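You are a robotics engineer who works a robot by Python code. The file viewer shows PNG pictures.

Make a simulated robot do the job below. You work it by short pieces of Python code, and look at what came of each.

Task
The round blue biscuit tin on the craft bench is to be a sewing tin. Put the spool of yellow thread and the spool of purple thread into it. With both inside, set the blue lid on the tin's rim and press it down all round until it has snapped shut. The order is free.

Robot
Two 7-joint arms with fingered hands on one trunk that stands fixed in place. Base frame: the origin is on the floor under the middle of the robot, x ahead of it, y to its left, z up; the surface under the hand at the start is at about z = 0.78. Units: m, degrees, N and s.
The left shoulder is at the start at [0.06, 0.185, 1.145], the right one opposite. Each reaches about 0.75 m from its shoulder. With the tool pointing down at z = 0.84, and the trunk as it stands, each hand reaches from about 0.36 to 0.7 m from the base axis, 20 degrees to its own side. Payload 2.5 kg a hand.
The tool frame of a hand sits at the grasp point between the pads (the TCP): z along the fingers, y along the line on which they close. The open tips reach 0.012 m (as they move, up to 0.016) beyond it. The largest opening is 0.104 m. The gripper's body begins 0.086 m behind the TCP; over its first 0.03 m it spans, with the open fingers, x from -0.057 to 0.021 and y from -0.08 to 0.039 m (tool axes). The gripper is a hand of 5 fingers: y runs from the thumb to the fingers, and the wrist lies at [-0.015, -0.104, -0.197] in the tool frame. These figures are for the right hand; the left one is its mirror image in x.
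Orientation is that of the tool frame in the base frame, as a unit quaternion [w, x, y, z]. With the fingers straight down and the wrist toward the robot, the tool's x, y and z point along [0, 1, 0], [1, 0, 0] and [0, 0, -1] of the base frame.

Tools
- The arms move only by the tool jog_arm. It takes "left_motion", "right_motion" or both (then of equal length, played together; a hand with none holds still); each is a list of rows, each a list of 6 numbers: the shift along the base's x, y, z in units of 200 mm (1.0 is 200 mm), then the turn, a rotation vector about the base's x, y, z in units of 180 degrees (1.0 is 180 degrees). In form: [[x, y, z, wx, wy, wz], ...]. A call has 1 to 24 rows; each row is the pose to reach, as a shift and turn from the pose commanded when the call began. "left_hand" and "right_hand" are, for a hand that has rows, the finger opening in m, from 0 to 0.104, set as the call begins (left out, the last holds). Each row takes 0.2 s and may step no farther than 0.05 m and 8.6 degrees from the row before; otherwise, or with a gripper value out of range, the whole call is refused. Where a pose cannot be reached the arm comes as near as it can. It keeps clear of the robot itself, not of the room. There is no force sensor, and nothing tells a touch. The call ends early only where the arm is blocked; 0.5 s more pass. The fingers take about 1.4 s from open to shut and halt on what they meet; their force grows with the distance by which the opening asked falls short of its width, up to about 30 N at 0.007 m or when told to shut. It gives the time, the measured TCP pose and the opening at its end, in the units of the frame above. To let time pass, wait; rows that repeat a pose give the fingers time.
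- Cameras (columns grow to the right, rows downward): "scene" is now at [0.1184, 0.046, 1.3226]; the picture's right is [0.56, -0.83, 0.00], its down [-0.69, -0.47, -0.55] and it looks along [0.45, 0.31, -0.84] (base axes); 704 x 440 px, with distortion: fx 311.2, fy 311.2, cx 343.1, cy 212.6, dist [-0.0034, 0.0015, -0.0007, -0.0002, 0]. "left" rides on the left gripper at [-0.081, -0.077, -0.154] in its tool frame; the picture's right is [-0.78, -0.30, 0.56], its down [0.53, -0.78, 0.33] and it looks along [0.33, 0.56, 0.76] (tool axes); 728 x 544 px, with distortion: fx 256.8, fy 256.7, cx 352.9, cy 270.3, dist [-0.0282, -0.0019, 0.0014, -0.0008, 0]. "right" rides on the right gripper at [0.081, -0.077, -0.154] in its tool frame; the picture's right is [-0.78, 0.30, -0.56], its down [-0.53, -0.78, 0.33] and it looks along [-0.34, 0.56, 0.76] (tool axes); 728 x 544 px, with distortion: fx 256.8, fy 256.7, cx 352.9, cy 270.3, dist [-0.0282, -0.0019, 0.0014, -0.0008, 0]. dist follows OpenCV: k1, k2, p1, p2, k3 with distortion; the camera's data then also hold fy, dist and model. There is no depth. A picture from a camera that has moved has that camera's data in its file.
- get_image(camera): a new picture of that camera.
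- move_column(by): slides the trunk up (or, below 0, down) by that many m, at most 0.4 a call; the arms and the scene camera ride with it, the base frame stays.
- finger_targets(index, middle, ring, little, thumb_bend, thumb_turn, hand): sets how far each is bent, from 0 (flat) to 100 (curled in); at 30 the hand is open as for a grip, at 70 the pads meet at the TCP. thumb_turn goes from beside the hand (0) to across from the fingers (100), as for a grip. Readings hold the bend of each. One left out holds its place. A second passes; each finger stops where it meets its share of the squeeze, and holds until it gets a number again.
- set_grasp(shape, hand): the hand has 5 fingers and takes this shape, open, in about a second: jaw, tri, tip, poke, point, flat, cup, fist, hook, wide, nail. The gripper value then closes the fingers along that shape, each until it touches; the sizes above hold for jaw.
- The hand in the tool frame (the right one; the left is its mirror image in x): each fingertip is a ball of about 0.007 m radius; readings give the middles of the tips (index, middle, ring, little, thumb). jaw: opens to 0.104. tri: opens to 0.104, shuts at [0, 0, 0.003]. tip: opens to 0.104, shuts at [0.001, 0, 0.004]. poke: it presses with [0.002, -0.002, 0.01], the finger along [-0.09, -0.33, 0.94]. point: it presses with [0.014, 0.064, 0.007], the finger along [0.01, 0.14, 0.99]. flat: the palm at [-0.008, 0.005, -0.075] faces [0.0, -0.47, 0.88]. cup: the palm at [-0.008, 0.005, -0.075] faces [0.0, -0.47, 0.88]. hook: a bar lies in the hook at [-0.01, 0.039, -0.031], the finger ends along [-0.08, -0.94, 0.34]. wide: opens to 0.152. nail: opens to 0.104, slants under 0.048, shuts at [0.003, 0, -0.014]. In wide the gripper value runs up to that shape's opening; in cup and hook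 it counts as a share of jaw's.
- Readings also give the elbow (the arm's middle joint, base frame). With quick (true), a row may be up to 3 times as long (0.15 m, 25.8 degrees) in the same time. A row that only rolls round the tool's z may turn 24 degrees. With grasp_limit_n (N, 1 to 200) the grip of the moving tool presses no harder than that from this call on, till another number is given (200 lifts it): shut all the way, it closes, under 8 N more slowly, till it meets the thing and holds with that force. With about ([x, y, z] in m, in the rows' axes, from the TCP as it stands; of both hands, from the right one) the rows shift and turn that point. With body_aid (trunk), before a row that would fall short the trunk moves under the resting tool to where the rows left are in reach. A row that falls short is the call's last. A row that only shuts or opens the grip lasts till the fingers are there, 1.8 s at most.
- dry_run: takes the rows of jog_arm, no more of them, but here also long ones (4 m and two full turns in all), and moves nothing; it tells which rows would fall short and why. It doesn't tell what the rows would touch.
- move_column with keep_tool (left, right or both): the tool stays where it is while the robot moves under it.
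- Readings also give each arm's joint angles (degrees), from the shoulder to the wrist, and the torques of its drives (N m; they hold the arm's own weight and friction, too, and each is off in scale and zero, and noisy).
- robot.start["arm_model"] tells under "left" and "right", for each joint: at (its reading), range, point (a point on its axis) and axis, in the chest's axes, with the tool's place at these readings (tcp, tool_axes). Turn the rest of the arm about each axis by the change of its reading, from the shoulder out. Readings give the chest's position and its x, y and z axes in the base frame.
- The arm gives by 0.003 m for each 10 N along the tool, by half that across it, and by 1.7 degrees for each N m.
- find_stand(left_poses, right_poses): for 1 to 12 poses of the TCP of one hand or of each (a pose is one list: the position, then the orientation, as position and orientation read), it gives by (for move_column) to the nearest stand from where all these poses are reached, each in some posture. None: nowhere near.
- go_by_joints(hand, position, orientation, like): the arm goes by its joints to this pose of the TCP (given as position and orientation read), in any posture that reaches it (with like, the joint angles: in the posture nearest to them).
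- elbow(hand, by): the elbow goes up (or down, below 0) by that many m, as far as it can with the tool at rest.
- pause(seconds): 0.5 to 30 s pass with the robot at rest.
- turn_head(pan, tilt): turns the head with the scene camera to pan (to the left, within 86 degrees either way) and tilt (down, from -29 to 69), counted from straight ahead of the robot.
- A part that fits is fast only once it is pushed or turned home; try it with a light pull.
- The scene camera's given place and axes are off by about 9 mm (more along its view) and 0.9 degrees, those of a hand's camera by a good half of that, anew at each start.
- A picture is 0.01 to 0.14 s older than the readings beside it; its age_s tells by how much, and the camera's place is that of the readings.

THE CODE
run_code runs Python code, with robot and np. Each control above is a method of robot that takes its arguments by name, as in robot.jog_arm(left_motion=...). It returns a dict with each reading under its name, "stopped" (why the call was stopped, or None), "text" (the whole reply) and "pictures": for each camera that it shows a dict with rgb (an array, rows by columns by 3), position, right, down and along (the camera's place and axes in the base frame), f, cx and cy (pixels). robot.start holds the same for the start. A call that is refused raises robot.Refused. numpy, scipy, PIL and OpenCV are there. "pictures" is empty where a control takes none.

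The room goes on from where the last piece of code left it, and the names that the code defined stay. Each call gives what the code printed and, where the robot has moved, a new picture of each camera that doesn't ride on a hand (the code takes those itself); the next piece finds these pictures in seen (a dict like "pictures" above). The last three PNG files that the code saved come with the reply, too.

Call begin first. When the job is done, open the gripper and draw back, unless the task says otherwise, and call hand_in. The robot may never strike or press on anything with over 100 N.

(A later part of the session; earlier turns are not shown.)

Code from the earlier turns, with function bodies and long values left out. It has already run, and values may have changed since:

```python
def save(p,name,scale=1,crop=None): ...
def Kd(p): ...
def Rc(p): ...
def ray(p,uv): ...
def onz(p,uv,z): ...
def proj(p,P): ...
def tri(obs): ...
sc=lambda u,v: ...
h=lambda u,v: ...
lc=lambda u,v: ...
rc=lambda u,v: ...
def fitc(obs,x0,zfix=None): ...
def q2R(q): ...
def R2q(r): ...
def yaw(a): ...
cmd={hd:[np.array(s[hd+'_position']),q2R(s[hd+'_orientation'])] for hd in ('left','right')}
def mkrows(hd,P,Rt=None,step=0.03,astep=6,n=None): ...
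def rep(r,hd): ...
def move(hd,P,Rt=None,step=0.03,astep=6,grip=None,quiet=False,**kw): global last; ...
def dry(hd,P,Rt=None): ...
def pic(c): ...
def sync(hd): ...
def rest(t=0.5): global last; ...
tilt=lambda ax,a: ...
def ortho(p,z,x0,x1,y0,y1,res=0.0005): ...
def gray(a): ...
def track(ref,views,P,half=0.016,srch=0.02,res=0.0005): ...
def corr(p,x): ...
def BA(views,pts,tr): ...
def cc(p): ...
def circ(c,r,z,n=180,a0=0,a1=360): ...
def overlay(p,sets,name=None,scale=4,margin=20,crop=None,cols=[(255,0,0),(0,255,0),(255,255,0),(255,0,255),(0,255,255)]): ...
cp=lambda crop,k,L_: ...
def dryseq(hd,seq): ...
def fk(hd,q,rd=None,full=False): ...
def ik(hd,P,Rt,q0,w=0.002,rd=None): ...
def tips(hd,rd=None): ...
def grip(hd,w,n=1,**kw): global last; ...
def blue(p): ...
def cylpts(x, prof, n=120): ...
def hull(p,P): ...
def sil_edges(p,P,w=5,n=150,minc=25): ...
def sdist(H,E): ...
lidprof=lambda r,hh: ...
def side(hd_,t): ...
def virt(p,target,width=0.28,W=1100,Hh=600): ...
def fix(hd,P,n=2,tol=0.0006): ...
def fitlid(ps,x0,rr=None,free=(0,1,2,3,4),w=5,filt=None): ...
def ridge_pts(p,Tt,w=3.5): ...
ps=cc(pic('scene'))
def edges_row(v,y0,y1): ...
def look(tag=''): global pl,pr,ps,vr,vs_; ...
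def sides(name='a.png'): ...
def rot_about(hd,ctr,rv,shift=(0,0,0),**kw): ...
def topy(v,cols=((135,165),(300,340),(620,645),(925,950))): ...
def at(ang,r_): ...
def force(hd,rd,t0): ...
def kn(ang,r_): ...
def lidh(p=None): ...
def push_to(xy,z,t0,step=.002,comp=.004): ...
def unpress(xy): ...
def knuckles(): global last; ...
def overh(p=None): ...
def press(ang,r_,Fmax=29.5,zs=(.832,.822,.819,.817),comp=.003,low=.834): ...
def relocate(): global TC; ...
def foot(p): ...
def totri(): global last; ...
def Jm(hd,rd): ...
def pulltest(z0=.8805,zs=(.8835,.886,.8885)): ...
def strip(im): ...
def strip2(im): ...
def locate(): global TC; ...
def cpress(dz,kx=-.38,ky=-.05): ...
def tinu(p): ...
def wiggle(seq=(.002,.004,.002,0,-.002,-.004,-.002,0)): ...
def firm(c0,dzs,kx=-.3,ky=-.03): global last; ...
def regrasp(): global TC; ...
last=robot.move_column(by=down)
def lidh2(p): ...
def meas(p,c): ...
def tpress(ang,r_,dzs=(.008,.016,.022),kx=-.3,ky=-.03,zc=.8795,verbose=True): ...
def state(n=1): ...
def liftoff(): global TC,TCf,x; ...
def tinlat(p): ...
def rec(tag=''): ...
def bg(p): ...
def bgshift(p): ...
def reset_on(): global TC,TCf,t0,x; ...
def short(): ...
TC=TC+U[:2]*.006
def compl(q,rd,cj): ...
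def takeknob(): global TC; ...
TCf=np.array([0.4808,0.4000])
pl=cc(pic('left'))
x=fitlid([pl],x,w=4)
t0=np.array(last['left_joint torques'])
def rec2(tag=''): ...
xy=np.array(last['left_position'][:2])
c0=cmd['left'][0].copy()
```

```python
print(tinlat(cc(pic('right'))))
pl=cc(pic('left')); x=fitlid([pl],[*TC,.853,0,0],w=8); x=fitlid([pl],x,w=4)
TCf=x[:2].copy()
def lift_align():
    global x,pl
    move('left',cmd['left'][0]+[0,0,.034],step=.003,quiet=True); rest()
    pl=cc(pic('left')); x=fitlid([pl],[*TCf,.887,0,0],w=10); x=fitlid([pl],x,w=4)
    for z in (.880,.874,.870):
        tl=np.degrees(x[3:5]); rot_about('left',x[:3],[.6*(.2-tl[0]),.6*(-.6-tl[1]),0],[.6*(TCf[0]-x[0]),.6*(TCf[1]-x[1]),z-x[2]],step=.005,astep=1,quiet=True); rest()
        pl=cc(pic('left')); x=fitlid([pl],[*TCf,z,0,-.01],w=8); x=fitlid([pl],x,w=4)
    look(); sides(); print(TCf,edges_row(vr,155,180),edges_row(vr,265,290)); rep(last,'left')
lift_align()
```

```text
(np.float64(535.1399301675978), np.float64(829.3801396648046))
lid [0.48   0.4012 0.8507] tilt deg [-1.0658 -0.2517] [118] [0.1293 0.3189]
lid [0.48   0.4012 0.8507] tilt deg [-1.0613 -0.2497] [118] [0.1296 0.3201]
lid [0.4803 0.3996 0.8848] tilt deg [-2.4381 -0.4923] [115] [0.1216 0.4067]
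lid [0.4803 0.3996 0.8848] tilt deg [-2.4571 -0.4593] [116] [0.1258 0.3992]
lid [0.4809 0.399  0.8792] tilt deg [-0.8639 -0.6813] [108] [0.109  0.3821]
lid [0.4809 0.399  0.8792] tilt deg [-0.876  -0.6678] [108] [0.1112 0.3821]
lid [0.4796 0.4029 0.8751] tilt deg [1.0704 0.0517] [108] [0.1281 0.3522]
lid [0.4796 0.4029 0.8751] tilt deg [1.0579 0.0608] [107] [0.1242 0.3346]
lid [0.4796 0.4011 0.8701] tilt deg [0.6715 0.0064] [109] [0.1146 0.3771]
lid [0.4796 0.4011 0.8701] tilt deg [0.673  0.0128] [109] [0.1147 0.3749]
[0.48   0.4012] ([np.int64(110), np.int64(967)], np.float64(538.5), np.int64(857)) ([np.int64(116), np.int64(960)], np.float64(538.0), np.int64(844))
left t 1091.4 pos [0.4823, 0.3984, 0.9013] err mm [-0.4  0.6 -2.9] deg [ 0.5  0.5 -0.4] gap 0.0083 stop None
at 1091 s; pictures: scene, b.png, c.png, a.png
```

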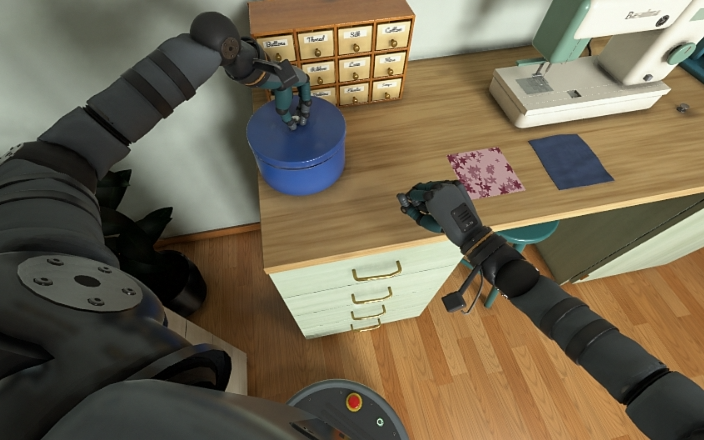

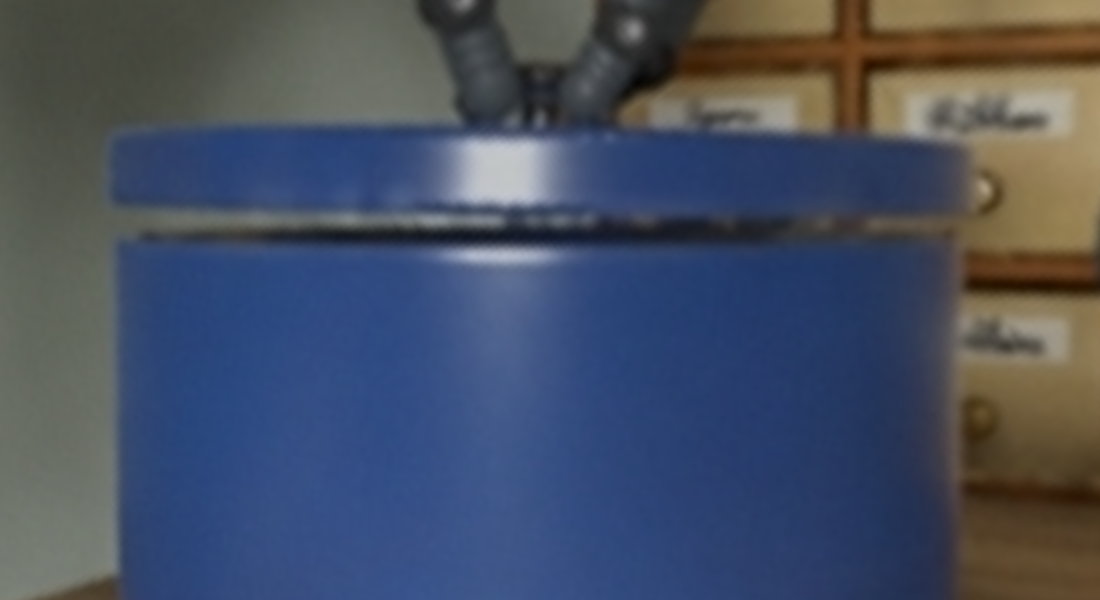

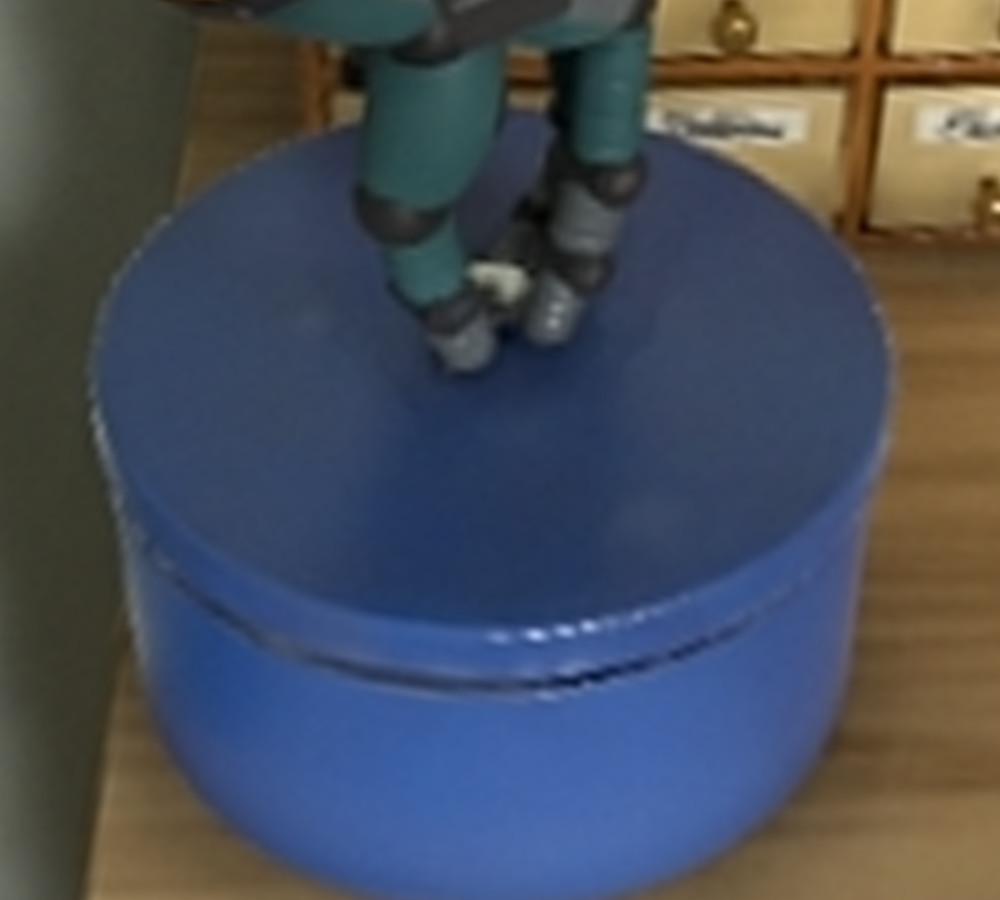

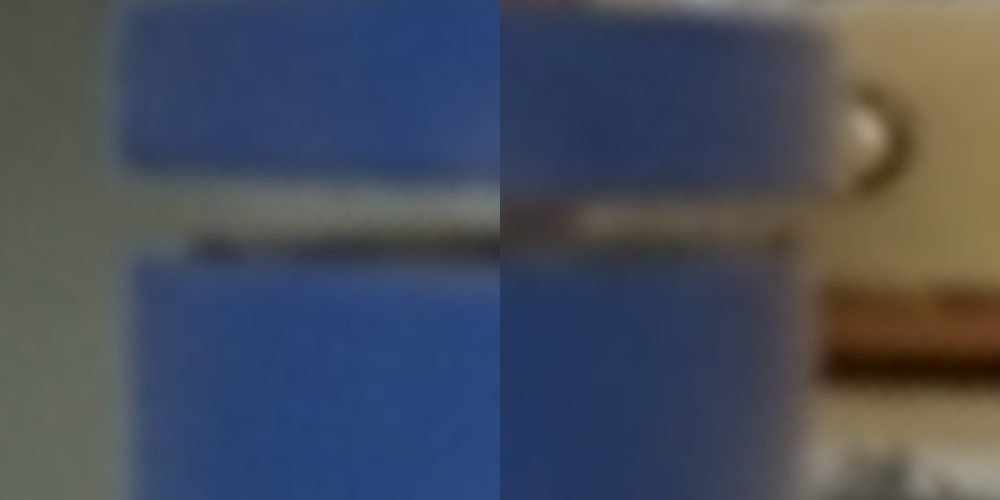

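```python
rot_about('left',x[:3],[-.25,-.4,0],[-.0003,0,-.002],step=.005,astep=1,quiet=True); rest()
t0=np.array(last['left_joint torques'])
def lower():
    for i in range(14):
        dz=-.0025 if cmd['left'][0][2]>.887 else -.0014
        move('left',cmd['left'][0]+[0,0,dz],step=.002,quiet=True); F=rec2()
        if F[2]>7: break
lower()
look(); sides()
```

```text
cmdz 0.8997 p [0.4816, 0.398, 0.8965] F [ 0.6 -0.1 -0.2] h2 [80.3 81.9 83.  77.8 74.6] h 101.63 oh 2.0 foot 714.4
 cmdz 0.8972 p [0.4813, 0.3989, 0.8942] F [0.1 0.2 0.3] h2 [69.6 71.3 72.4 68.2 66.7] h 100.99 oh 1.7 foot 714.7
 cmdz 0.8947 p [0.4817, 0.3985, 0.8923] F [-0.4  0.2  0.3] h2 [57.1 58.9 59.7 56.5 54.6] h 106.08 oh 3.0 foot 714.4
 cmdz 0.8922 p [0.4796, 0.398, 0.8892] F [-1.1  0.1  0.7] h2 [49.  49.2 47.  43.1 42. ] h 117.36 oh 5.0 foot 714.5
 cmdz 0.8897 p [0.4808, 0.3985, 0.886] F [ 0.6 -0.2 -0.3] h2 [36.7 33.4 33.5 27.1 29.3] h 115.29 oh 10.9 foot 714.5
 cmdz 0.8872 p [0.481, 0.3988, 0.8838] F [ 0.5  0.1 -0.1] h2 [27.7 24.1 23.4 16.2 19.8] h 113.54 oh 12.2 foot 714.5
 cmdz 0.8847 p [0.4805, 0.3982, 0.8819] F [ 0.6  0.1 -0.1] h2 [16.8 12.3 10.1  2.5  8.5] h 111.08 oh 12.7 foot 715.0
 cmdz 0.8833 p [0.48, 0.399, 0.8817] F [1.3 0.9 0.6] h2 [10.7  7.5  5.4 -0.4  4.5] h 110.06 oh 13.7 foot 714.6
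 cmdz 0.8819 p [0.4811, 0.399, 0.8815] F [1.9 0.4 2.7] h2 [7.7 5.9 6.2 0.6 5.7] h 109.8 oh 12.3 foot 714.8
 cmdz 0.8805 p [0.4814, 0.399, 0.8814] F [-2.2 -0.   5.5] h2 [8.2 5.6 5.8 0.5 5.9] h 109.86 oh 12.4 foot 714.6
 cmdz 0.8791 p [0.4813, 0.3989, 0.8814] F [-2.1  0.5  8.4] h2 [8.1 5.6 5.1 0.5 6. ] h 109.87 oh 12.2 foot 714.8
at 1106 s; pictures: scene, b.png, c.png, a.png
```

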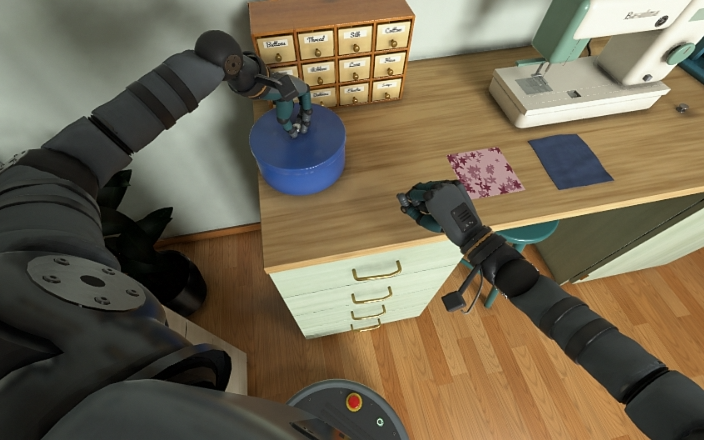

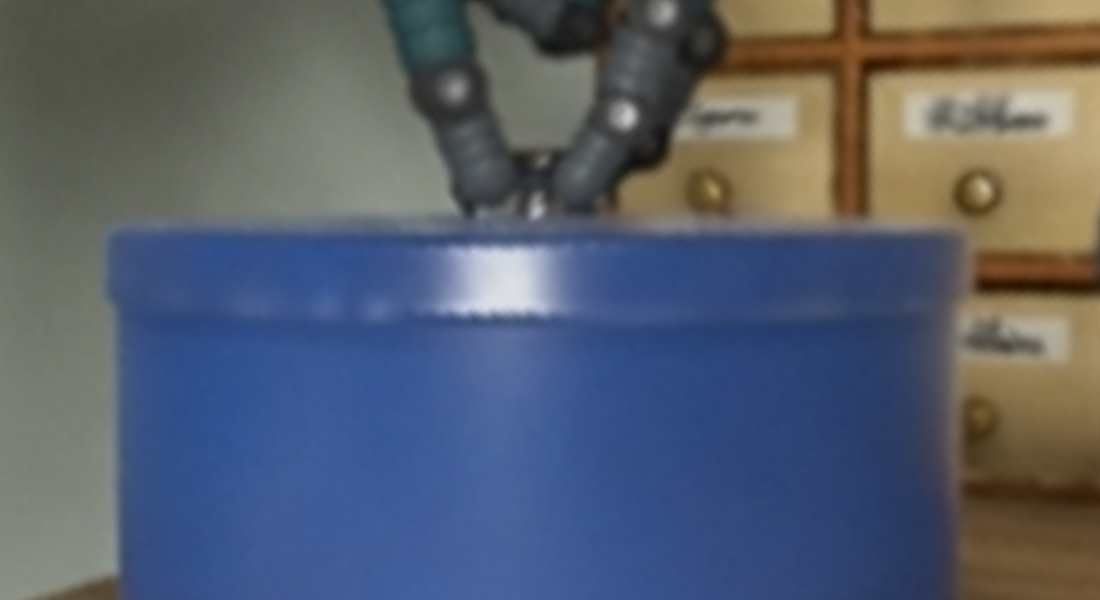

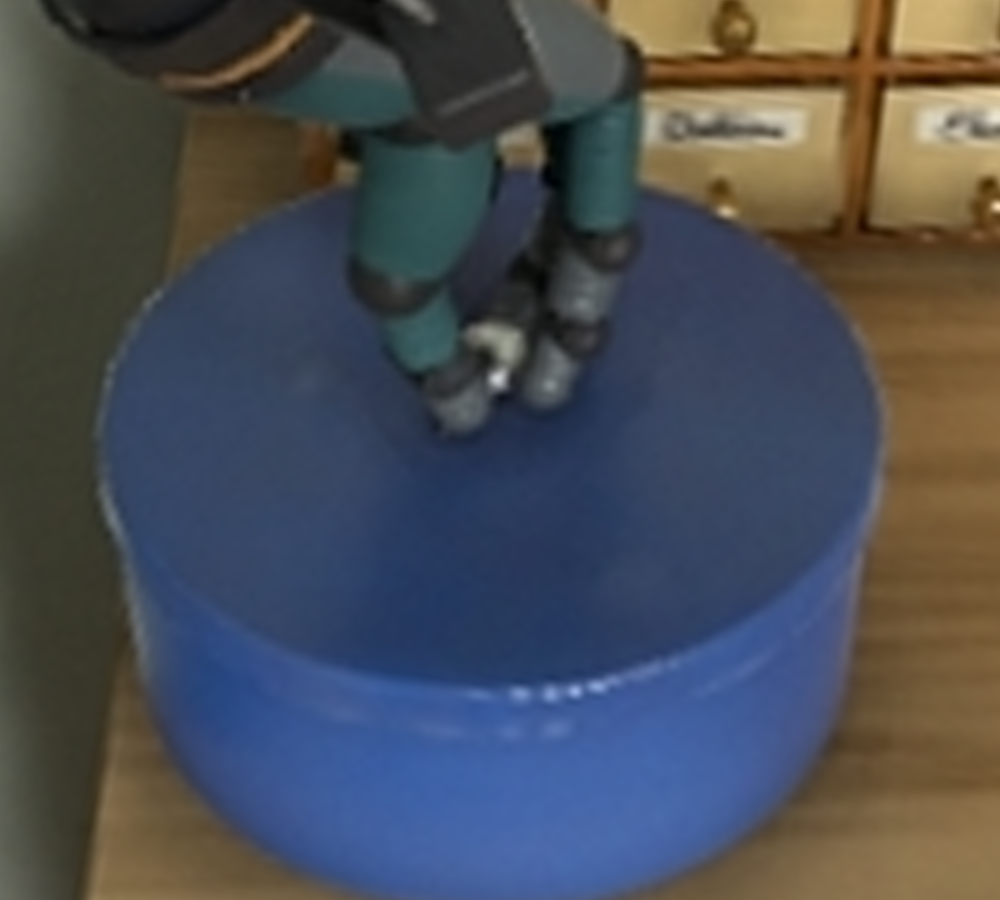

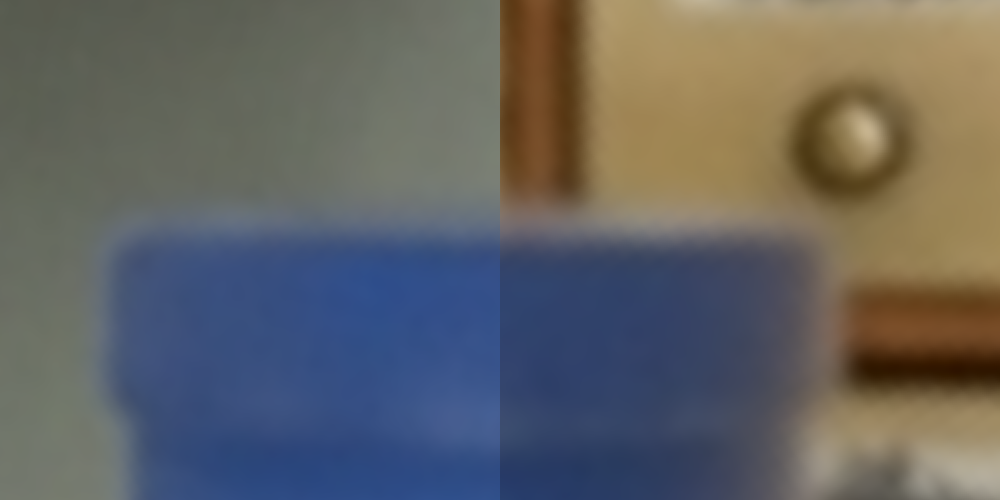

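```python
def centre_and_release():
    global c0,xy
    xy=np.array(last['left_position'][:2]); c0=cmd['left'][0].copy(); c0[2]=.8835; print(c0)
    for dz in (.008,.014,.020):
        move('left',c0+[-.3*dz,-.03*dz,-dz],step=.007,quiet=True); rec2(dz)
    rest(1.0)
    for dz in (.010,.003):
        move('left',c0+[-.3*dz,-.03*dz,-dz],step=.007,quiet=True); rec2(dz)
    grip('left',0.04); rest(1.0); print(short())
    p_=np.array(last['left_position']); move('left',[*p_[:2],.90],step=.006,quiet=True); move('left',[*p_[:2],.93],yaw(0),step=.012,quiet=True); rest(); locate(); print(state())
centre_and_release()
look(); save(pl,'a.png')
```

```text
[0.4821 0.398  0.8835]
0.008 cmdz 0.8755 p [0.481, 0.3989, 0.8814] F [ 3.5  0.9 11.3] h2 [8.2 5.9 5.9 0.7 5.3] h 109.85 oh 12.3 foot 715.0
0.014 cmdz 0.8695 p [0.48, 0.3988, 0.8808] F [ 2.   1.8 20.2] h2 [ 6.9  4.4  4.6 -0.2  4.6] h 109.83 oh 11.9 foot 714.0
0.02 cmdz 0.8635 p [0.4798, 0.3987, 0.8809] F [ 0.   1.4 28.8] h2 [ 7.1  4.9  4.7 -0.6  4.4] h 109.84 oh 11.5 foot 714.9
0.01 cmdz 0.8735 p [0.48, 0.3987, 0.8809] F [ 4.7  0.6 13.3] h2 [9.  5.9 6.2 1.3 7. ] h 110.0 oh 11.9 foot 720.3
0.003 cmdz 0.8805 p [0.4795, 0.3974, 0.8801] F [1.4 0.3 5.9] h2 [8.7 6.1 6.3 0.7 6.2] h 110.04 oh 11.9 foot 720.3
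left t 1114.0 pos [0.4806, 0.3986, 0.8811] err mm [-0.6  0.7  0.6] deg [ 0.7 -0.3 -0.2] gap 0.0475 stop None
h 109.94 oh 12.0
lid [0.4794 0.4004 0.8497] tilt deg [0. 0.] [112] [0.3357 0.9957]
lid [0.4794 0.4004 0.8497] tilt deg [0. 0.] [112] [0.3374 0.9597]
TC [0.4794 0.4007] moved [ 0.0134 -0.0136]
height [110.11 109.64 109.96 110.25] mean 109.99 overhang 11.1 foot [687.  719.8 691.1]
at 1118 s; pictures: scene, b.png, c.png, a.png
```

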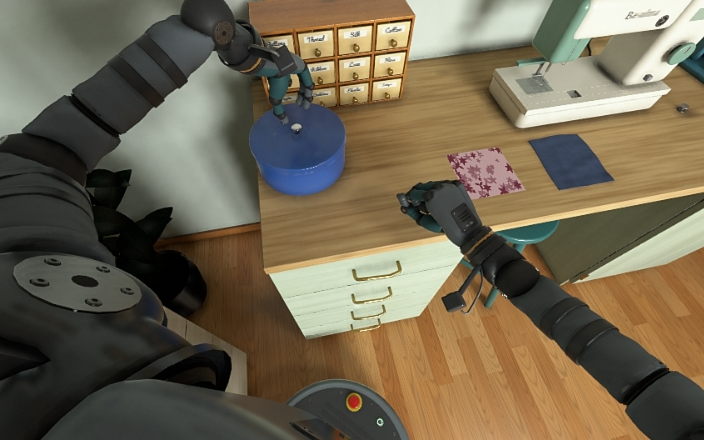

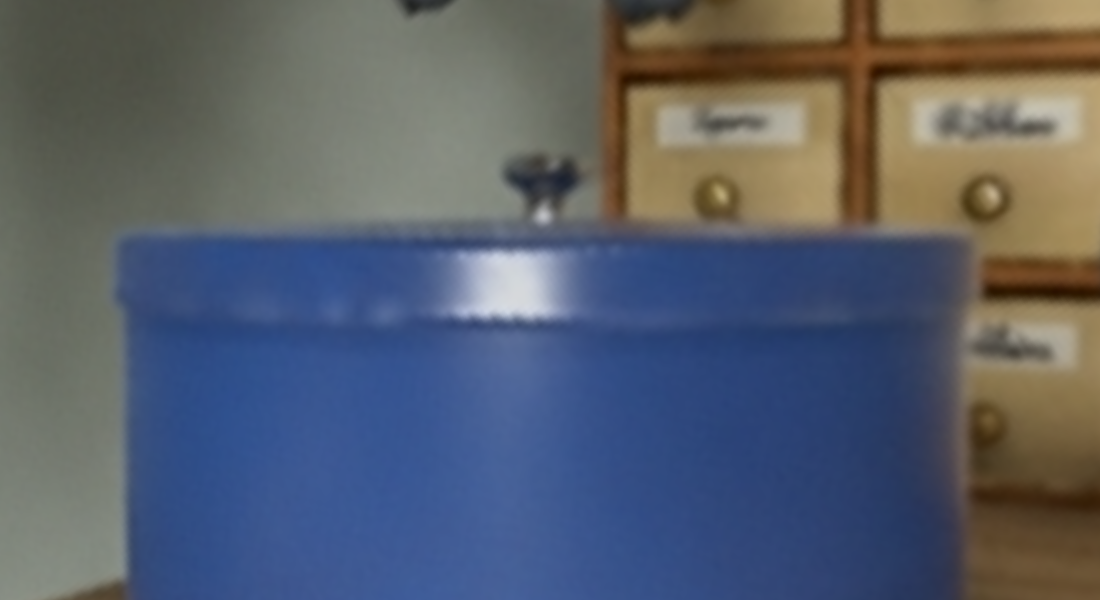

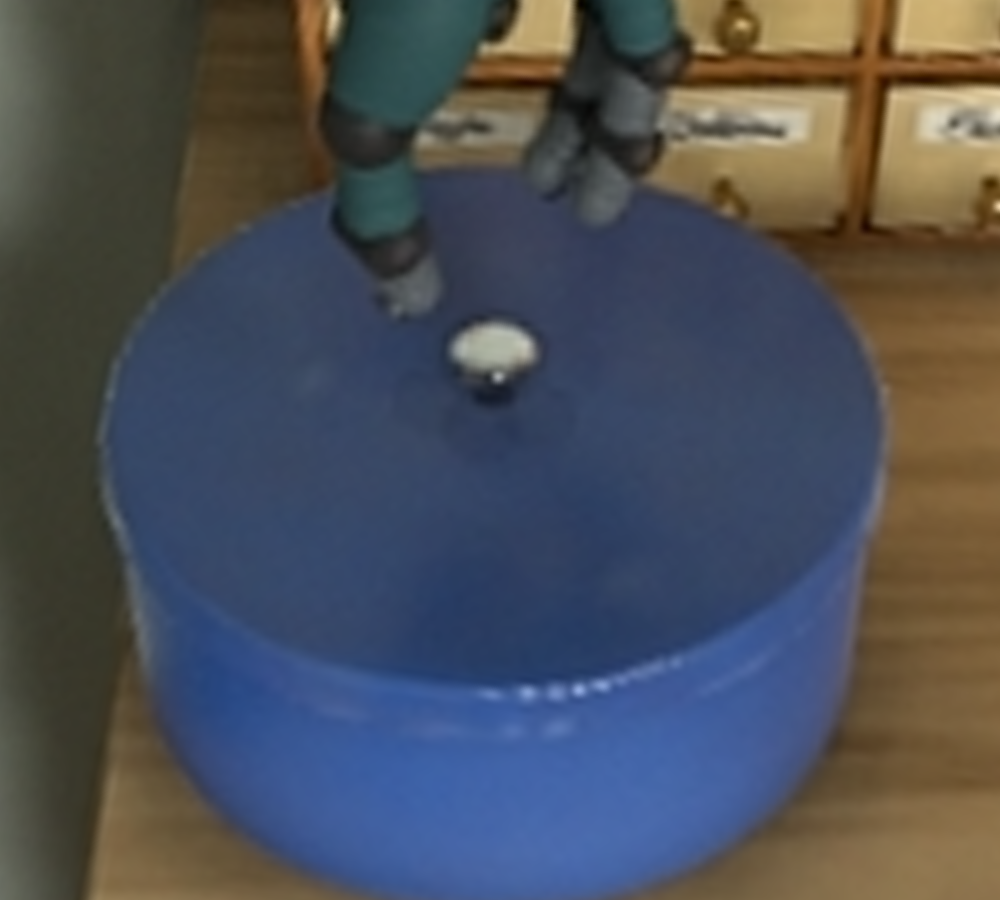

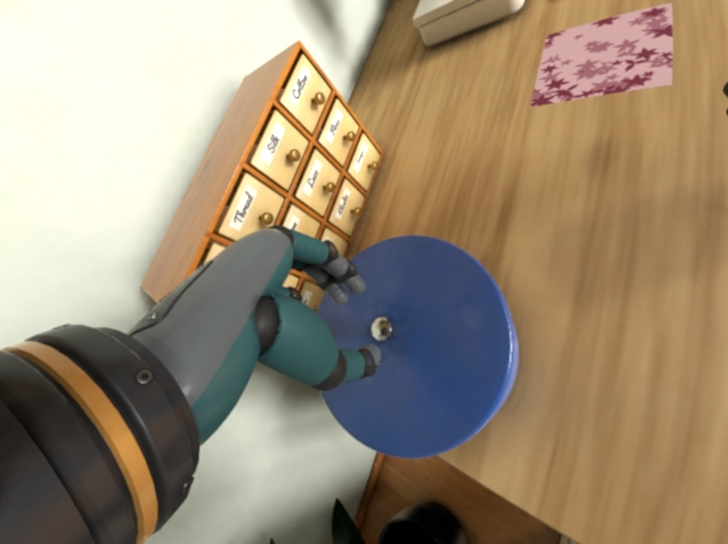

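```python
def bp(p,u,v,z):
    d=np.array(p['along'])+(u-p['cx'])/p['f']*np.array(p['right'])+(v-p['cy'])/p['f']*np.array(p['down']); o=np.array(p['position']); return o+d*(z-o[2])/d[2]
A=bp(ps,402,98,.781); B=bp(ps,345,106,.781); print(A,B)
e=(B-A)[:2]; e/=np.linalg.norm(e); n=np.array([-e[1],e[0]]); print('n',n,'dist',(A[:2]-TC)@n)
grip('left',0.0,grasp_limit_n=15); rest(1.5); print(last['left_fingertips'])
```

```text
[0.8096 0.3172 0.781 ] [0.6971 0.4275 0.781 ]
n [-0.7001 -0.714 ] dist -0.17152472688190612
left t 1119.7 pos [0.4793, 0.3992, 0.9273] err mm [-0.8  0.6 -2.7] deg [ 0.5  0.2 -0.2] gap 0.0001 stop None
[[-0.0096, 0.0015, 0.0036], [0.0092, 0.0028, 0.0034], [0.0249, -0.0053, -0.0656], [0.0371, -0.0053, -0.0702], [0.0007, -0.0024, 0.0021]]
at 1121 s; pictures: scene
```

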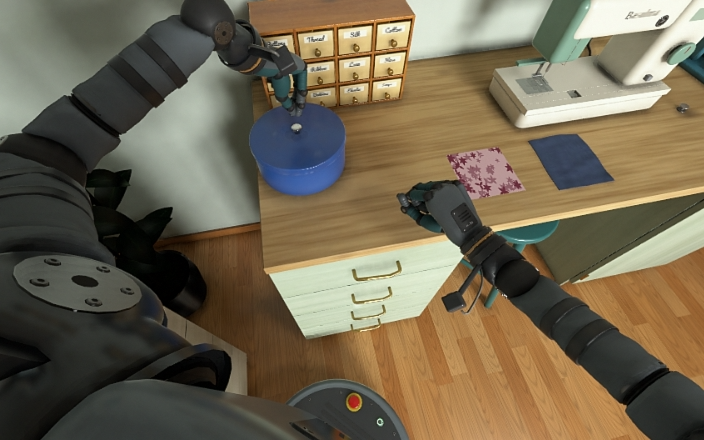

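```python
def tpress2(ang,r_,peak=.029,kx=-.3,ky=-.03,zc=.8795):
    global last
    xy=TC+[.0008,0]+r_*np.array([np.cos(np.radians(ang)),np.sin(np.radians(ang))])-[.001,0]
    move('left',[*xy,.902],step=.02,quiet=True); move('left',[*xy,.884],step=.006,quiet=True); rest(); t0=np.array(last['left_joint torques'])
    P=lambda dz: np.array([xy[0]+kx*dz,xy[1]+ky*dz,zc-dz])
    try:
        for dz in (.008,.020):
            move('left',P(dz),step=.006,quiet=True); rest(); F=force('left',last,t0)
            if last['left_position'][2]<zc-.005: print('low',last['left_position']); raise RuntimeError
        p=cc(pic('right')); pos=np.round((np.array(last['left_position'])-[*xy,zc])*1000,1)
        s=f'{ang} pos {pos} F {F} h {meas(p,TC)[1]} oh {overh(p)}'
        if peak:
            p0=cmd['left'][0]; rows=[[float(v) for v in (P(d)-p0)/.2]+[0.,0.,0.] for d in (peak,peak,.018)]
            last=robot.jog_arm(left_motion=rows)
            if last['stopped']: sync('left'); s+=' STOPPED'; print(s); raise RuntimeError
            cmd['left'][0]=P(.018)
        print(s)
        move('left',P(.006),step=.012,quiet=True)
    except RuntimeError: pass
    move('left',[*xy,.884],yaw(0),step=.005,quiet=True); move('left',[*xy,.902],step=.012,quiet=True)
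move('left',[TC[0]+.03,TC[1]-.05,.925],step=.02,quiet=True)
for a in (-45,-75,-105): tpress2(a,.084)
move('left',[*cmd['left'][0][:2],.93],step=.02,quiet=True); move('left',[*TC,.93],step=.02,quiet=True); rest(); locate(); print(state()); look()
```

```text
-45 pos [-2.5  1.2 -1.5] F [-2.2  0.9 29.1] h [110.24 109.76 109.77 109.03] oh 11.7 STOPPED
-75 pos [-2.7 -0.4 -1.1] F [-0.1  0.8 31.5] h [110.18 109.79 108.67 110.25] oh 11.9 STOPPED
-105 pos [-0.3 -1.2 -2.9] F [ 0.6  0.6 31.4] h [110.15 109.65 110.02 110.38] oh 11.7 STOPPED
lid [0.4793 0.4    0.8497] tilt deg [0. 0.] [120] [0.1763 0.4882]
lid [0.4794 0.4    0.8497] tilt deg [0. 0.] [118] [0.1699 0.4683]
TC [0.4794 0.4003] moved [ 0.0134 -0.014 ]
height [110.03 109.69 109.96 110.33] mean 110.00 overhang 12.1 foot [682.3 714.5 684.6]
at 1149 s; pictures: scene, b.png, c.png
```

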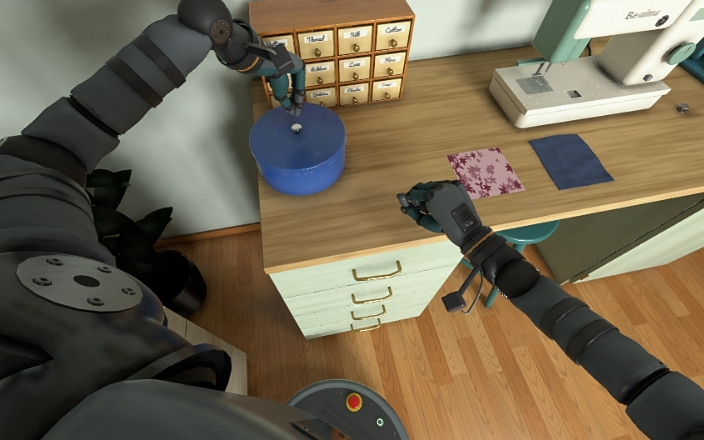

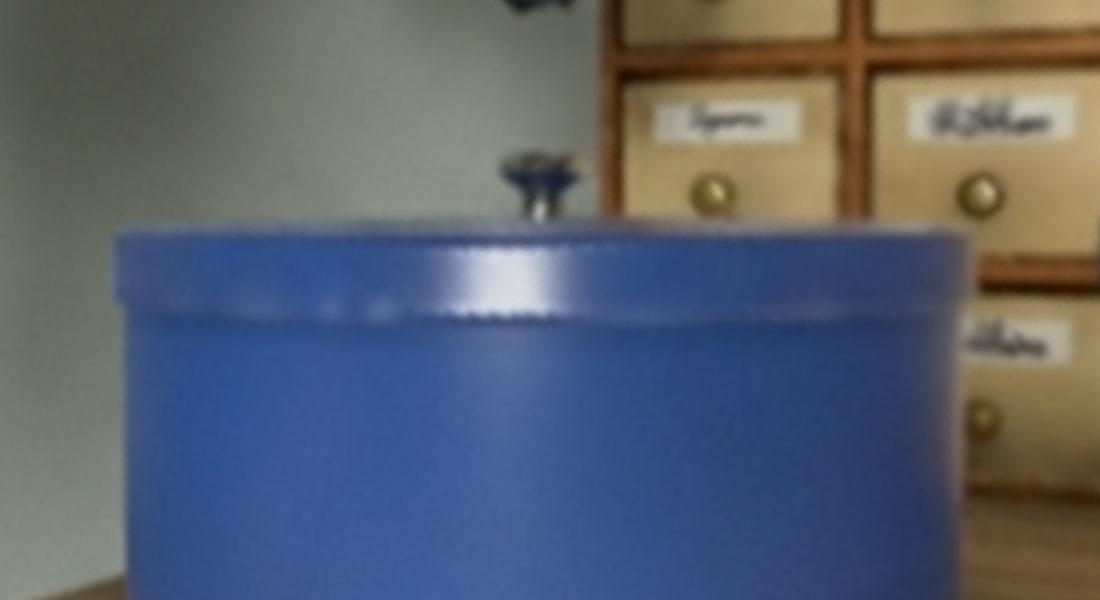

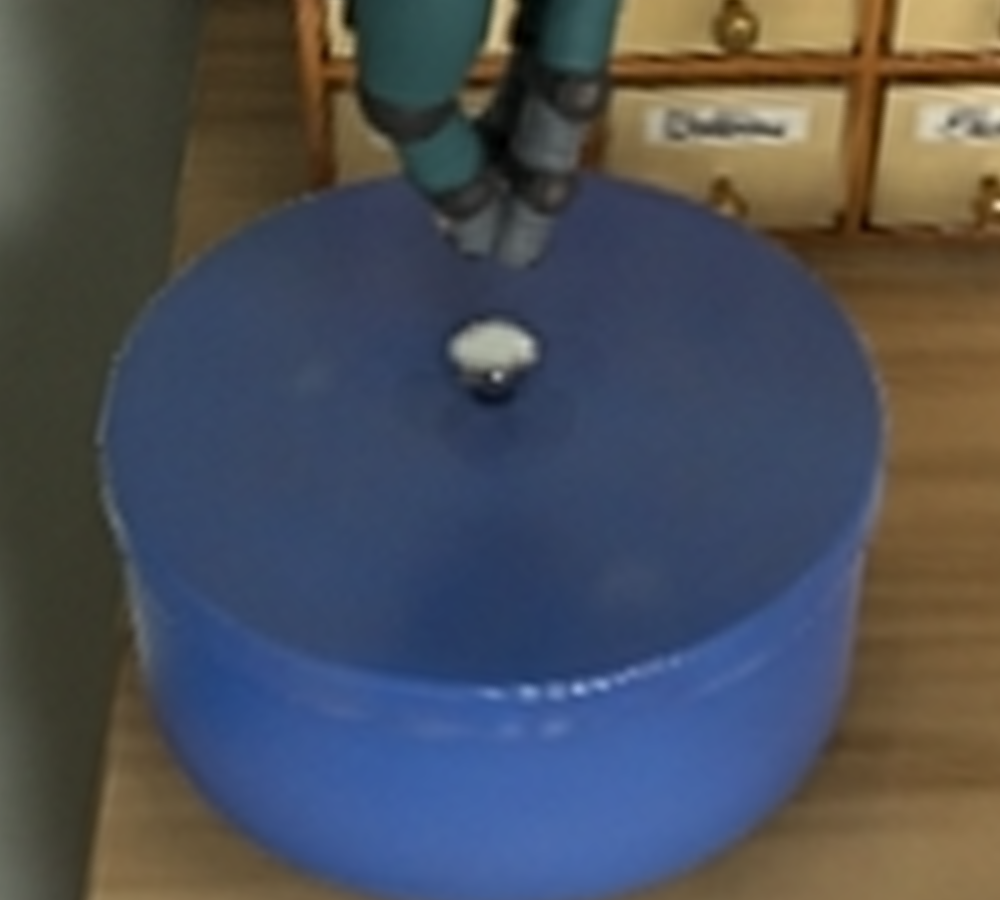

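```python
def home_check():
    move('left',[*cmd['left'][0][:2],.93],step=.02,quiet=True); move('left',[*TC,.93],step=.02,quiet=True); rest(); locate(); print(state())
def over(a):
    move('left',[*(TC+.084*np.array([np.cos(np.radians(a)),np.sin(np.radians(a))])),.925],step=.02,quiet=True)
over(-135)
for a in (-135,-165,165,135): tpress2(a,.084,peak=0)
home_check(); look()
```

```text
-135 pos [-2.6 -0.4 -1.9] F [ 1.9  2.1 30.7] h [110.   108.92 110.2  110.61] oh 12.1
-165 pos [-0.2 -2.3 -2.3] F [ 3.5  1.4 29.5] h [109.4  109.21 110.32 110.73] oh 12.1
165 pos [-1.4 -1.  -1.9] F [ 3.   1.6 28.4] h [109.82 109.5  110.29 110.71] oh 11.8
135 pos [-0.5 -1.  -1.6] F [ 5.1  1.3 25.6] h [109.61 109.57 110.11 110.4 ] oh 12.2
lid [0.48   0.4006 0.8497] tilt deg [0. 0.] [115] [0.2147 0.7961]
lid [0.48   0.4006 0.8497] tilt deg [0. 0.] [115] [0.2158 0.7897]
TC [0.48   0.4009] moved [ 0.014  -0.0134]
height [110.14 109.78 109.95 110.21] mean 110.02 overhang 11.9 foot [685.1 716.4 686.6]
at 1187 s; pictures: scene, b.png, c.png
```

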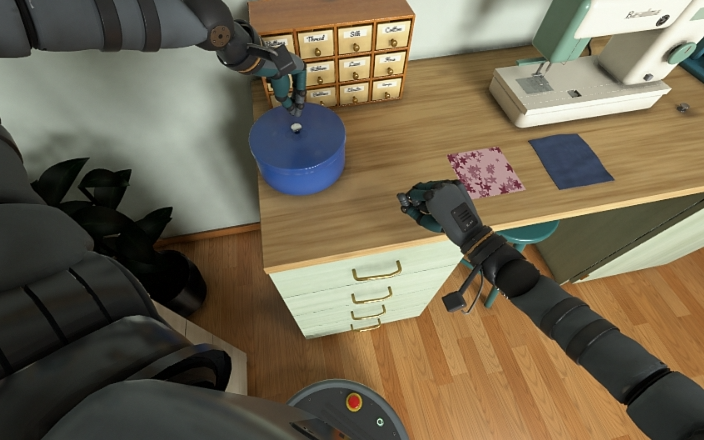

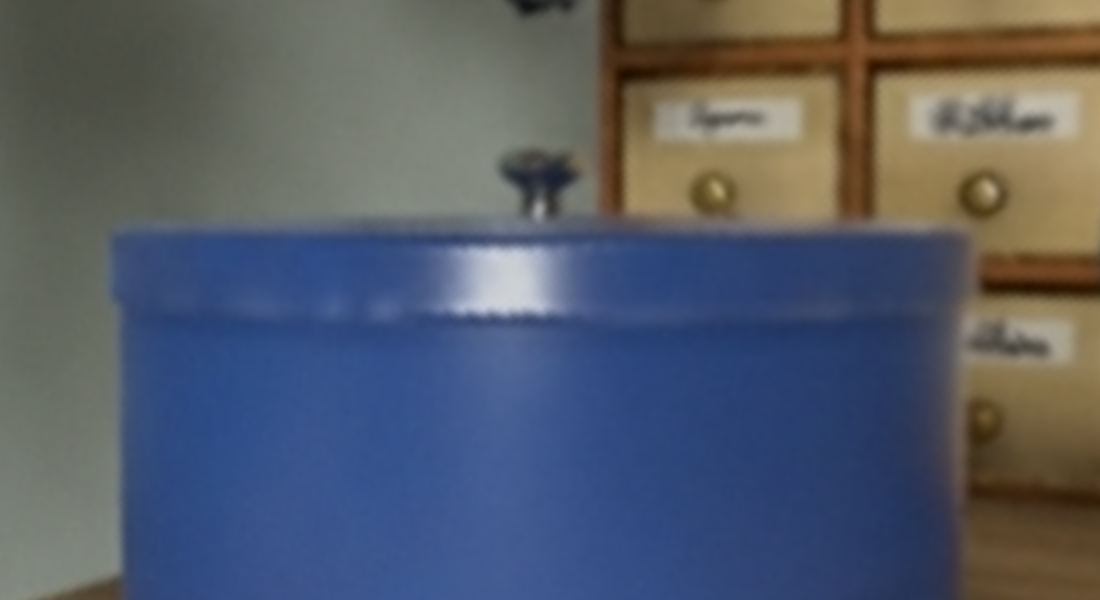

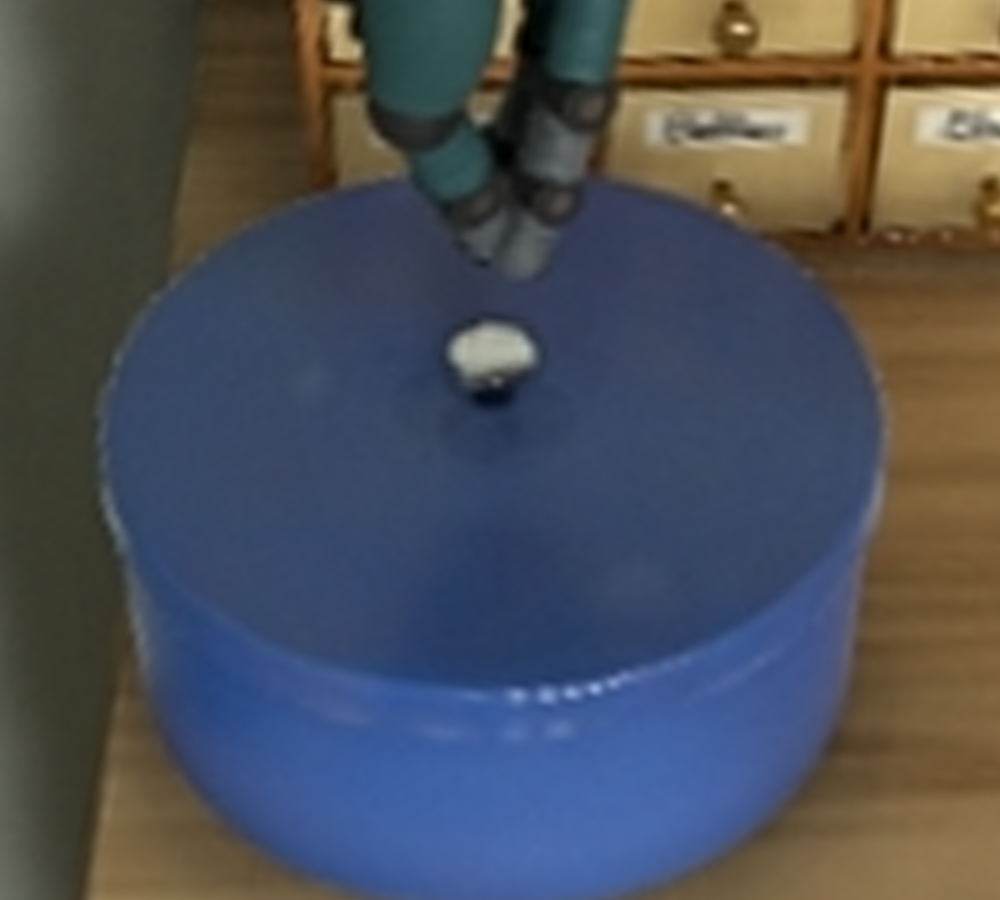

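```python
print(last['left_elbow'] if 'left_elbow' in last else [k for k in last if 'left' in k])
over(105)
for a,r_ in ((105,.084),(75,.080),(45,.079),(15,.081),(-15,.084)): tpress2(a,r_,peak=0)
home_check(); look(); save(pl,'a.png')
```

```text
[0.1334, 0.4369, 1.217]
105 pos [-1.2 -2.7 -2.7] F [ 1.6  0.7 28.4] h [109.7  109.45 110.22 110.64] oh 11.7
75 pos [-0.1 -1.  -2.3] F [ 2.6  4.3 28.5] h [109.91 109.35 110.18 110.64] oh 11.7
45 pos [-0.8 -1.8 -2.5] F [ 1.6  1.1 26.1] h [109.82 109.21 110.22 110.41] oh 12.4
15 pos [-3.9 -2.6 -1.5] F [ 2.9  1.  14.2] h [110.12 109.46 109.34 110.18] oh 11.6
-15 pos [-2.1 -1.5 -1.4] F [-1.   1.1 17.4] h [109.99 109.43 109.95 109.17] oh 12.4
lid [0.4786 0.3995 0.8497] tilt deg [0. 0.] [128] [0.2299 0.734 ]
lid [0.4786 0.3995 0.8497] tilt deg [0. 0.] [128] [0.2291 0.7298]
TC [0.4786 0.3998] moved [ 0.0126 -0.0145]
height [110.16 109.54 110.25 110.56] mean 110.13 overhang 11.5 foot [678.7 712.3 684.2]
at 1232 s; pictures: scene, b.png, c.png, a.png
```

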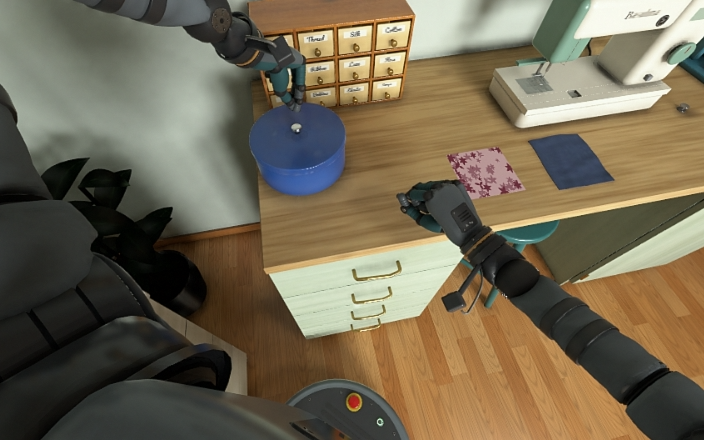

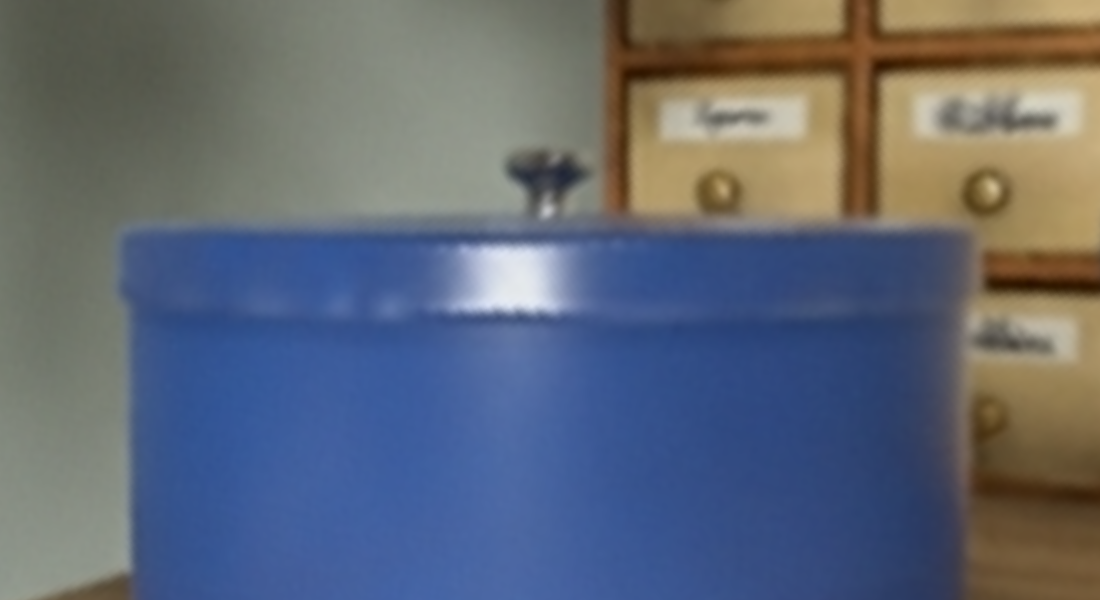

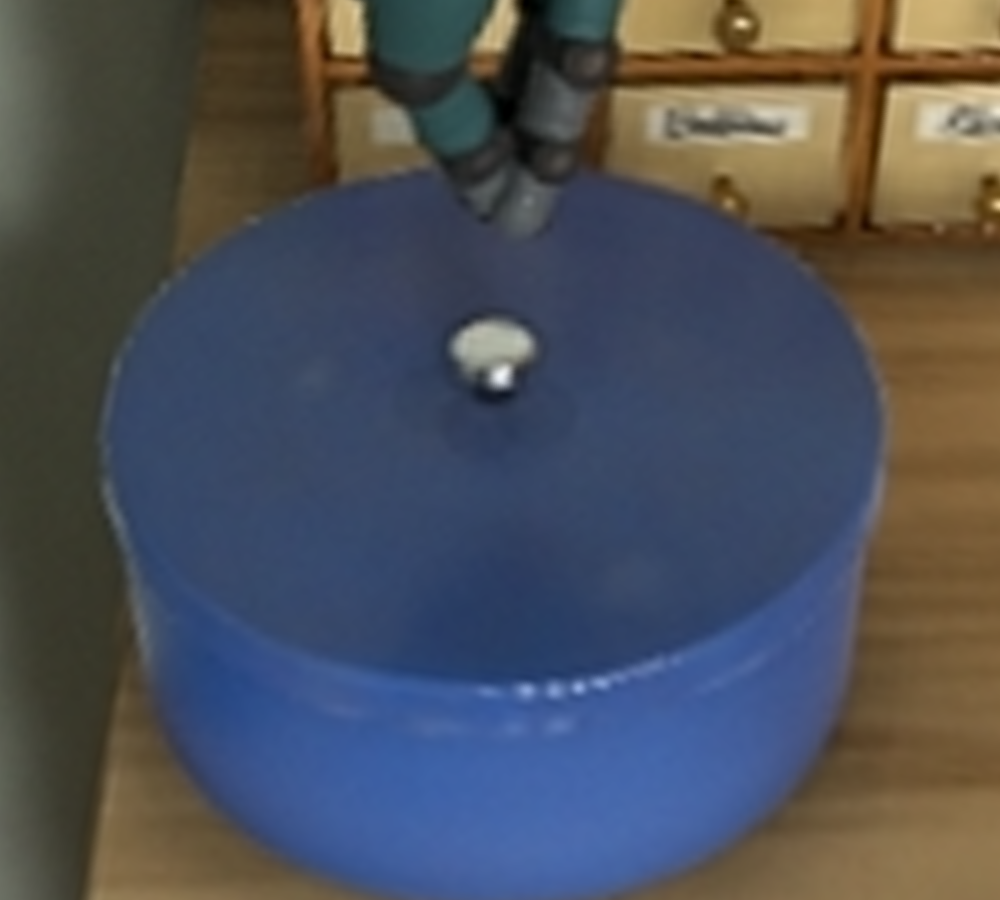

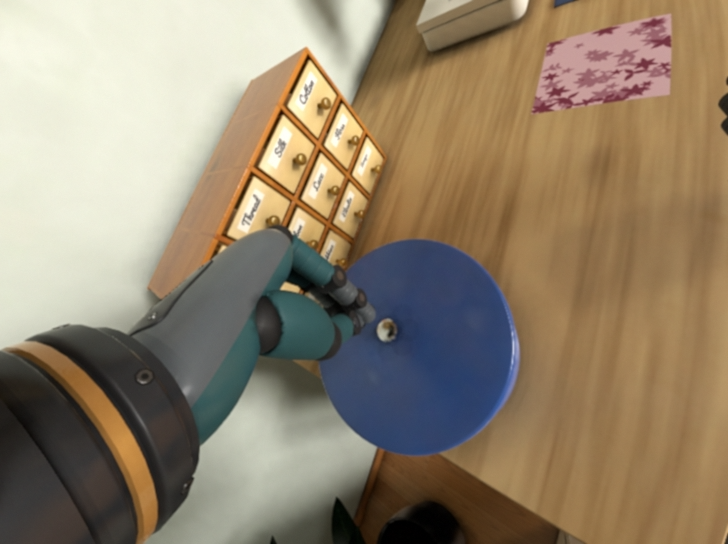

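```python
rep(last,'left'); print(last['left_elbow'],last['left_joint angles'],last['left_joint torques'], [j['range'] for j in robot.start['arm_model']['left']['joints']] if 'joints' in robot.start['arm_model']['left'] else robot.start['arm_model']['left'])
print({k:v for k,v in last.items() if 'chest' in k}, cmd['left'][0])
```

```text
left t 1232.5 pos [0.4784, 0.4008, 0.9372] err mm [-1.6 -0.1  7.2] deg [0.1 0.2 0.2] gap 0.0001 stop None
[0.1623, 0.3993, 1.2822] [-30.8, 128.1, -5.4, 94.6, 126.0, -15.2, 1.9] [6.86, 6.63, 4.14, -2.78, -0.03, 0.73, 0.09] {'at': [-27.99, 75.24, 82.13, 113.56, 90.72, -107.39, 9.26], 'range': [[-66.0, 170.0], [-23.0, 147.0], [-147.0, 147.0], [2.0, 144.0], [-164.0, 164.0], [-115.0, 115.0], [-172.0, 172.0]], 'point': [[0.0565, 0.1224, 0.0004], [0.0565, 0.1826, 0.0005], [0.0469, 0.261, -0.0176], [0.0358, 0.4489, -0.0441], [0.0845, 0.4558, 0.024], [0.183, 0.4286, 0.164], [0.2163, 0.4287, 0.1203]], 'axis': [[0.0, -1.0, -0.0021], [0.8845, 0.001, -0.4666], [0.1189, -0.9675, 0.2234], [0.8144, -0.0337, -0.5794], [-0.5682, 0.1569, -0.8078], [-0.1283, -0.9865, -0.1013], [-0.6058, -0.0029, 0.7956]], 'slides': [False, False, False, False, False, False, False], 'tcp': [0.2885, 0.4143, -0.0327], 'tool_axes': [[0.0004, 1.0, 0.0039], [1.0, -0.0004, 0.005], [0.005, 0.0039, -1.0]]}
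{'chest position': [0.0048, 0.0027, 1.1511], 'chest axes': [[1.0, 0.0, -0.0037], [0.0, 1.0, -0.0018], [0.0037, 0.0018, 1.0]]} [0.48   0.4009 0.93  ]
at 1232 s; pictures: none, as the robot has not moved
```

```python
move('left',[TC[0]-.01,TC[1]-.01,.96],step=.02,quiet=True); rest()
last=robot.elbow(hand='left',by=-0.2); print(last['stopped'],last['text'][:300]); rest()
rep(last,'left'); print(last['left_elbow'],last['left_joint angles'])
```

```text
None time_s: 1236.4
left_position: [0.4684, 0.3889, 0.9682]
left_orientation: [-0.001, 0.706, 0.708, 0.0]
left_finger_gap: 0.0001
left_shape: tri
left_bend: [71.0, 72.0, 100.0, 100.0, 72.0, 100.0]
left_fingertips: [[-0.0101, 0.0007, 0.003], [0.01, 0.0025, 0.003], [0.0245, -0.0038, -0.0657], [0.0371, -0.0
left t 1236.9 pos [0.4676, 0.3901, 0.9657] err mm [-1.   0.3  5.7] deg [0.1 0.2 0.2] gap 0.0001 stop None
[0.1083, 0.4512, 1.175] [-54.2, 97.5, 53.2, 99.6, 82.2, -52.7, 19.7]
at 1237 s; pictures: scene
```

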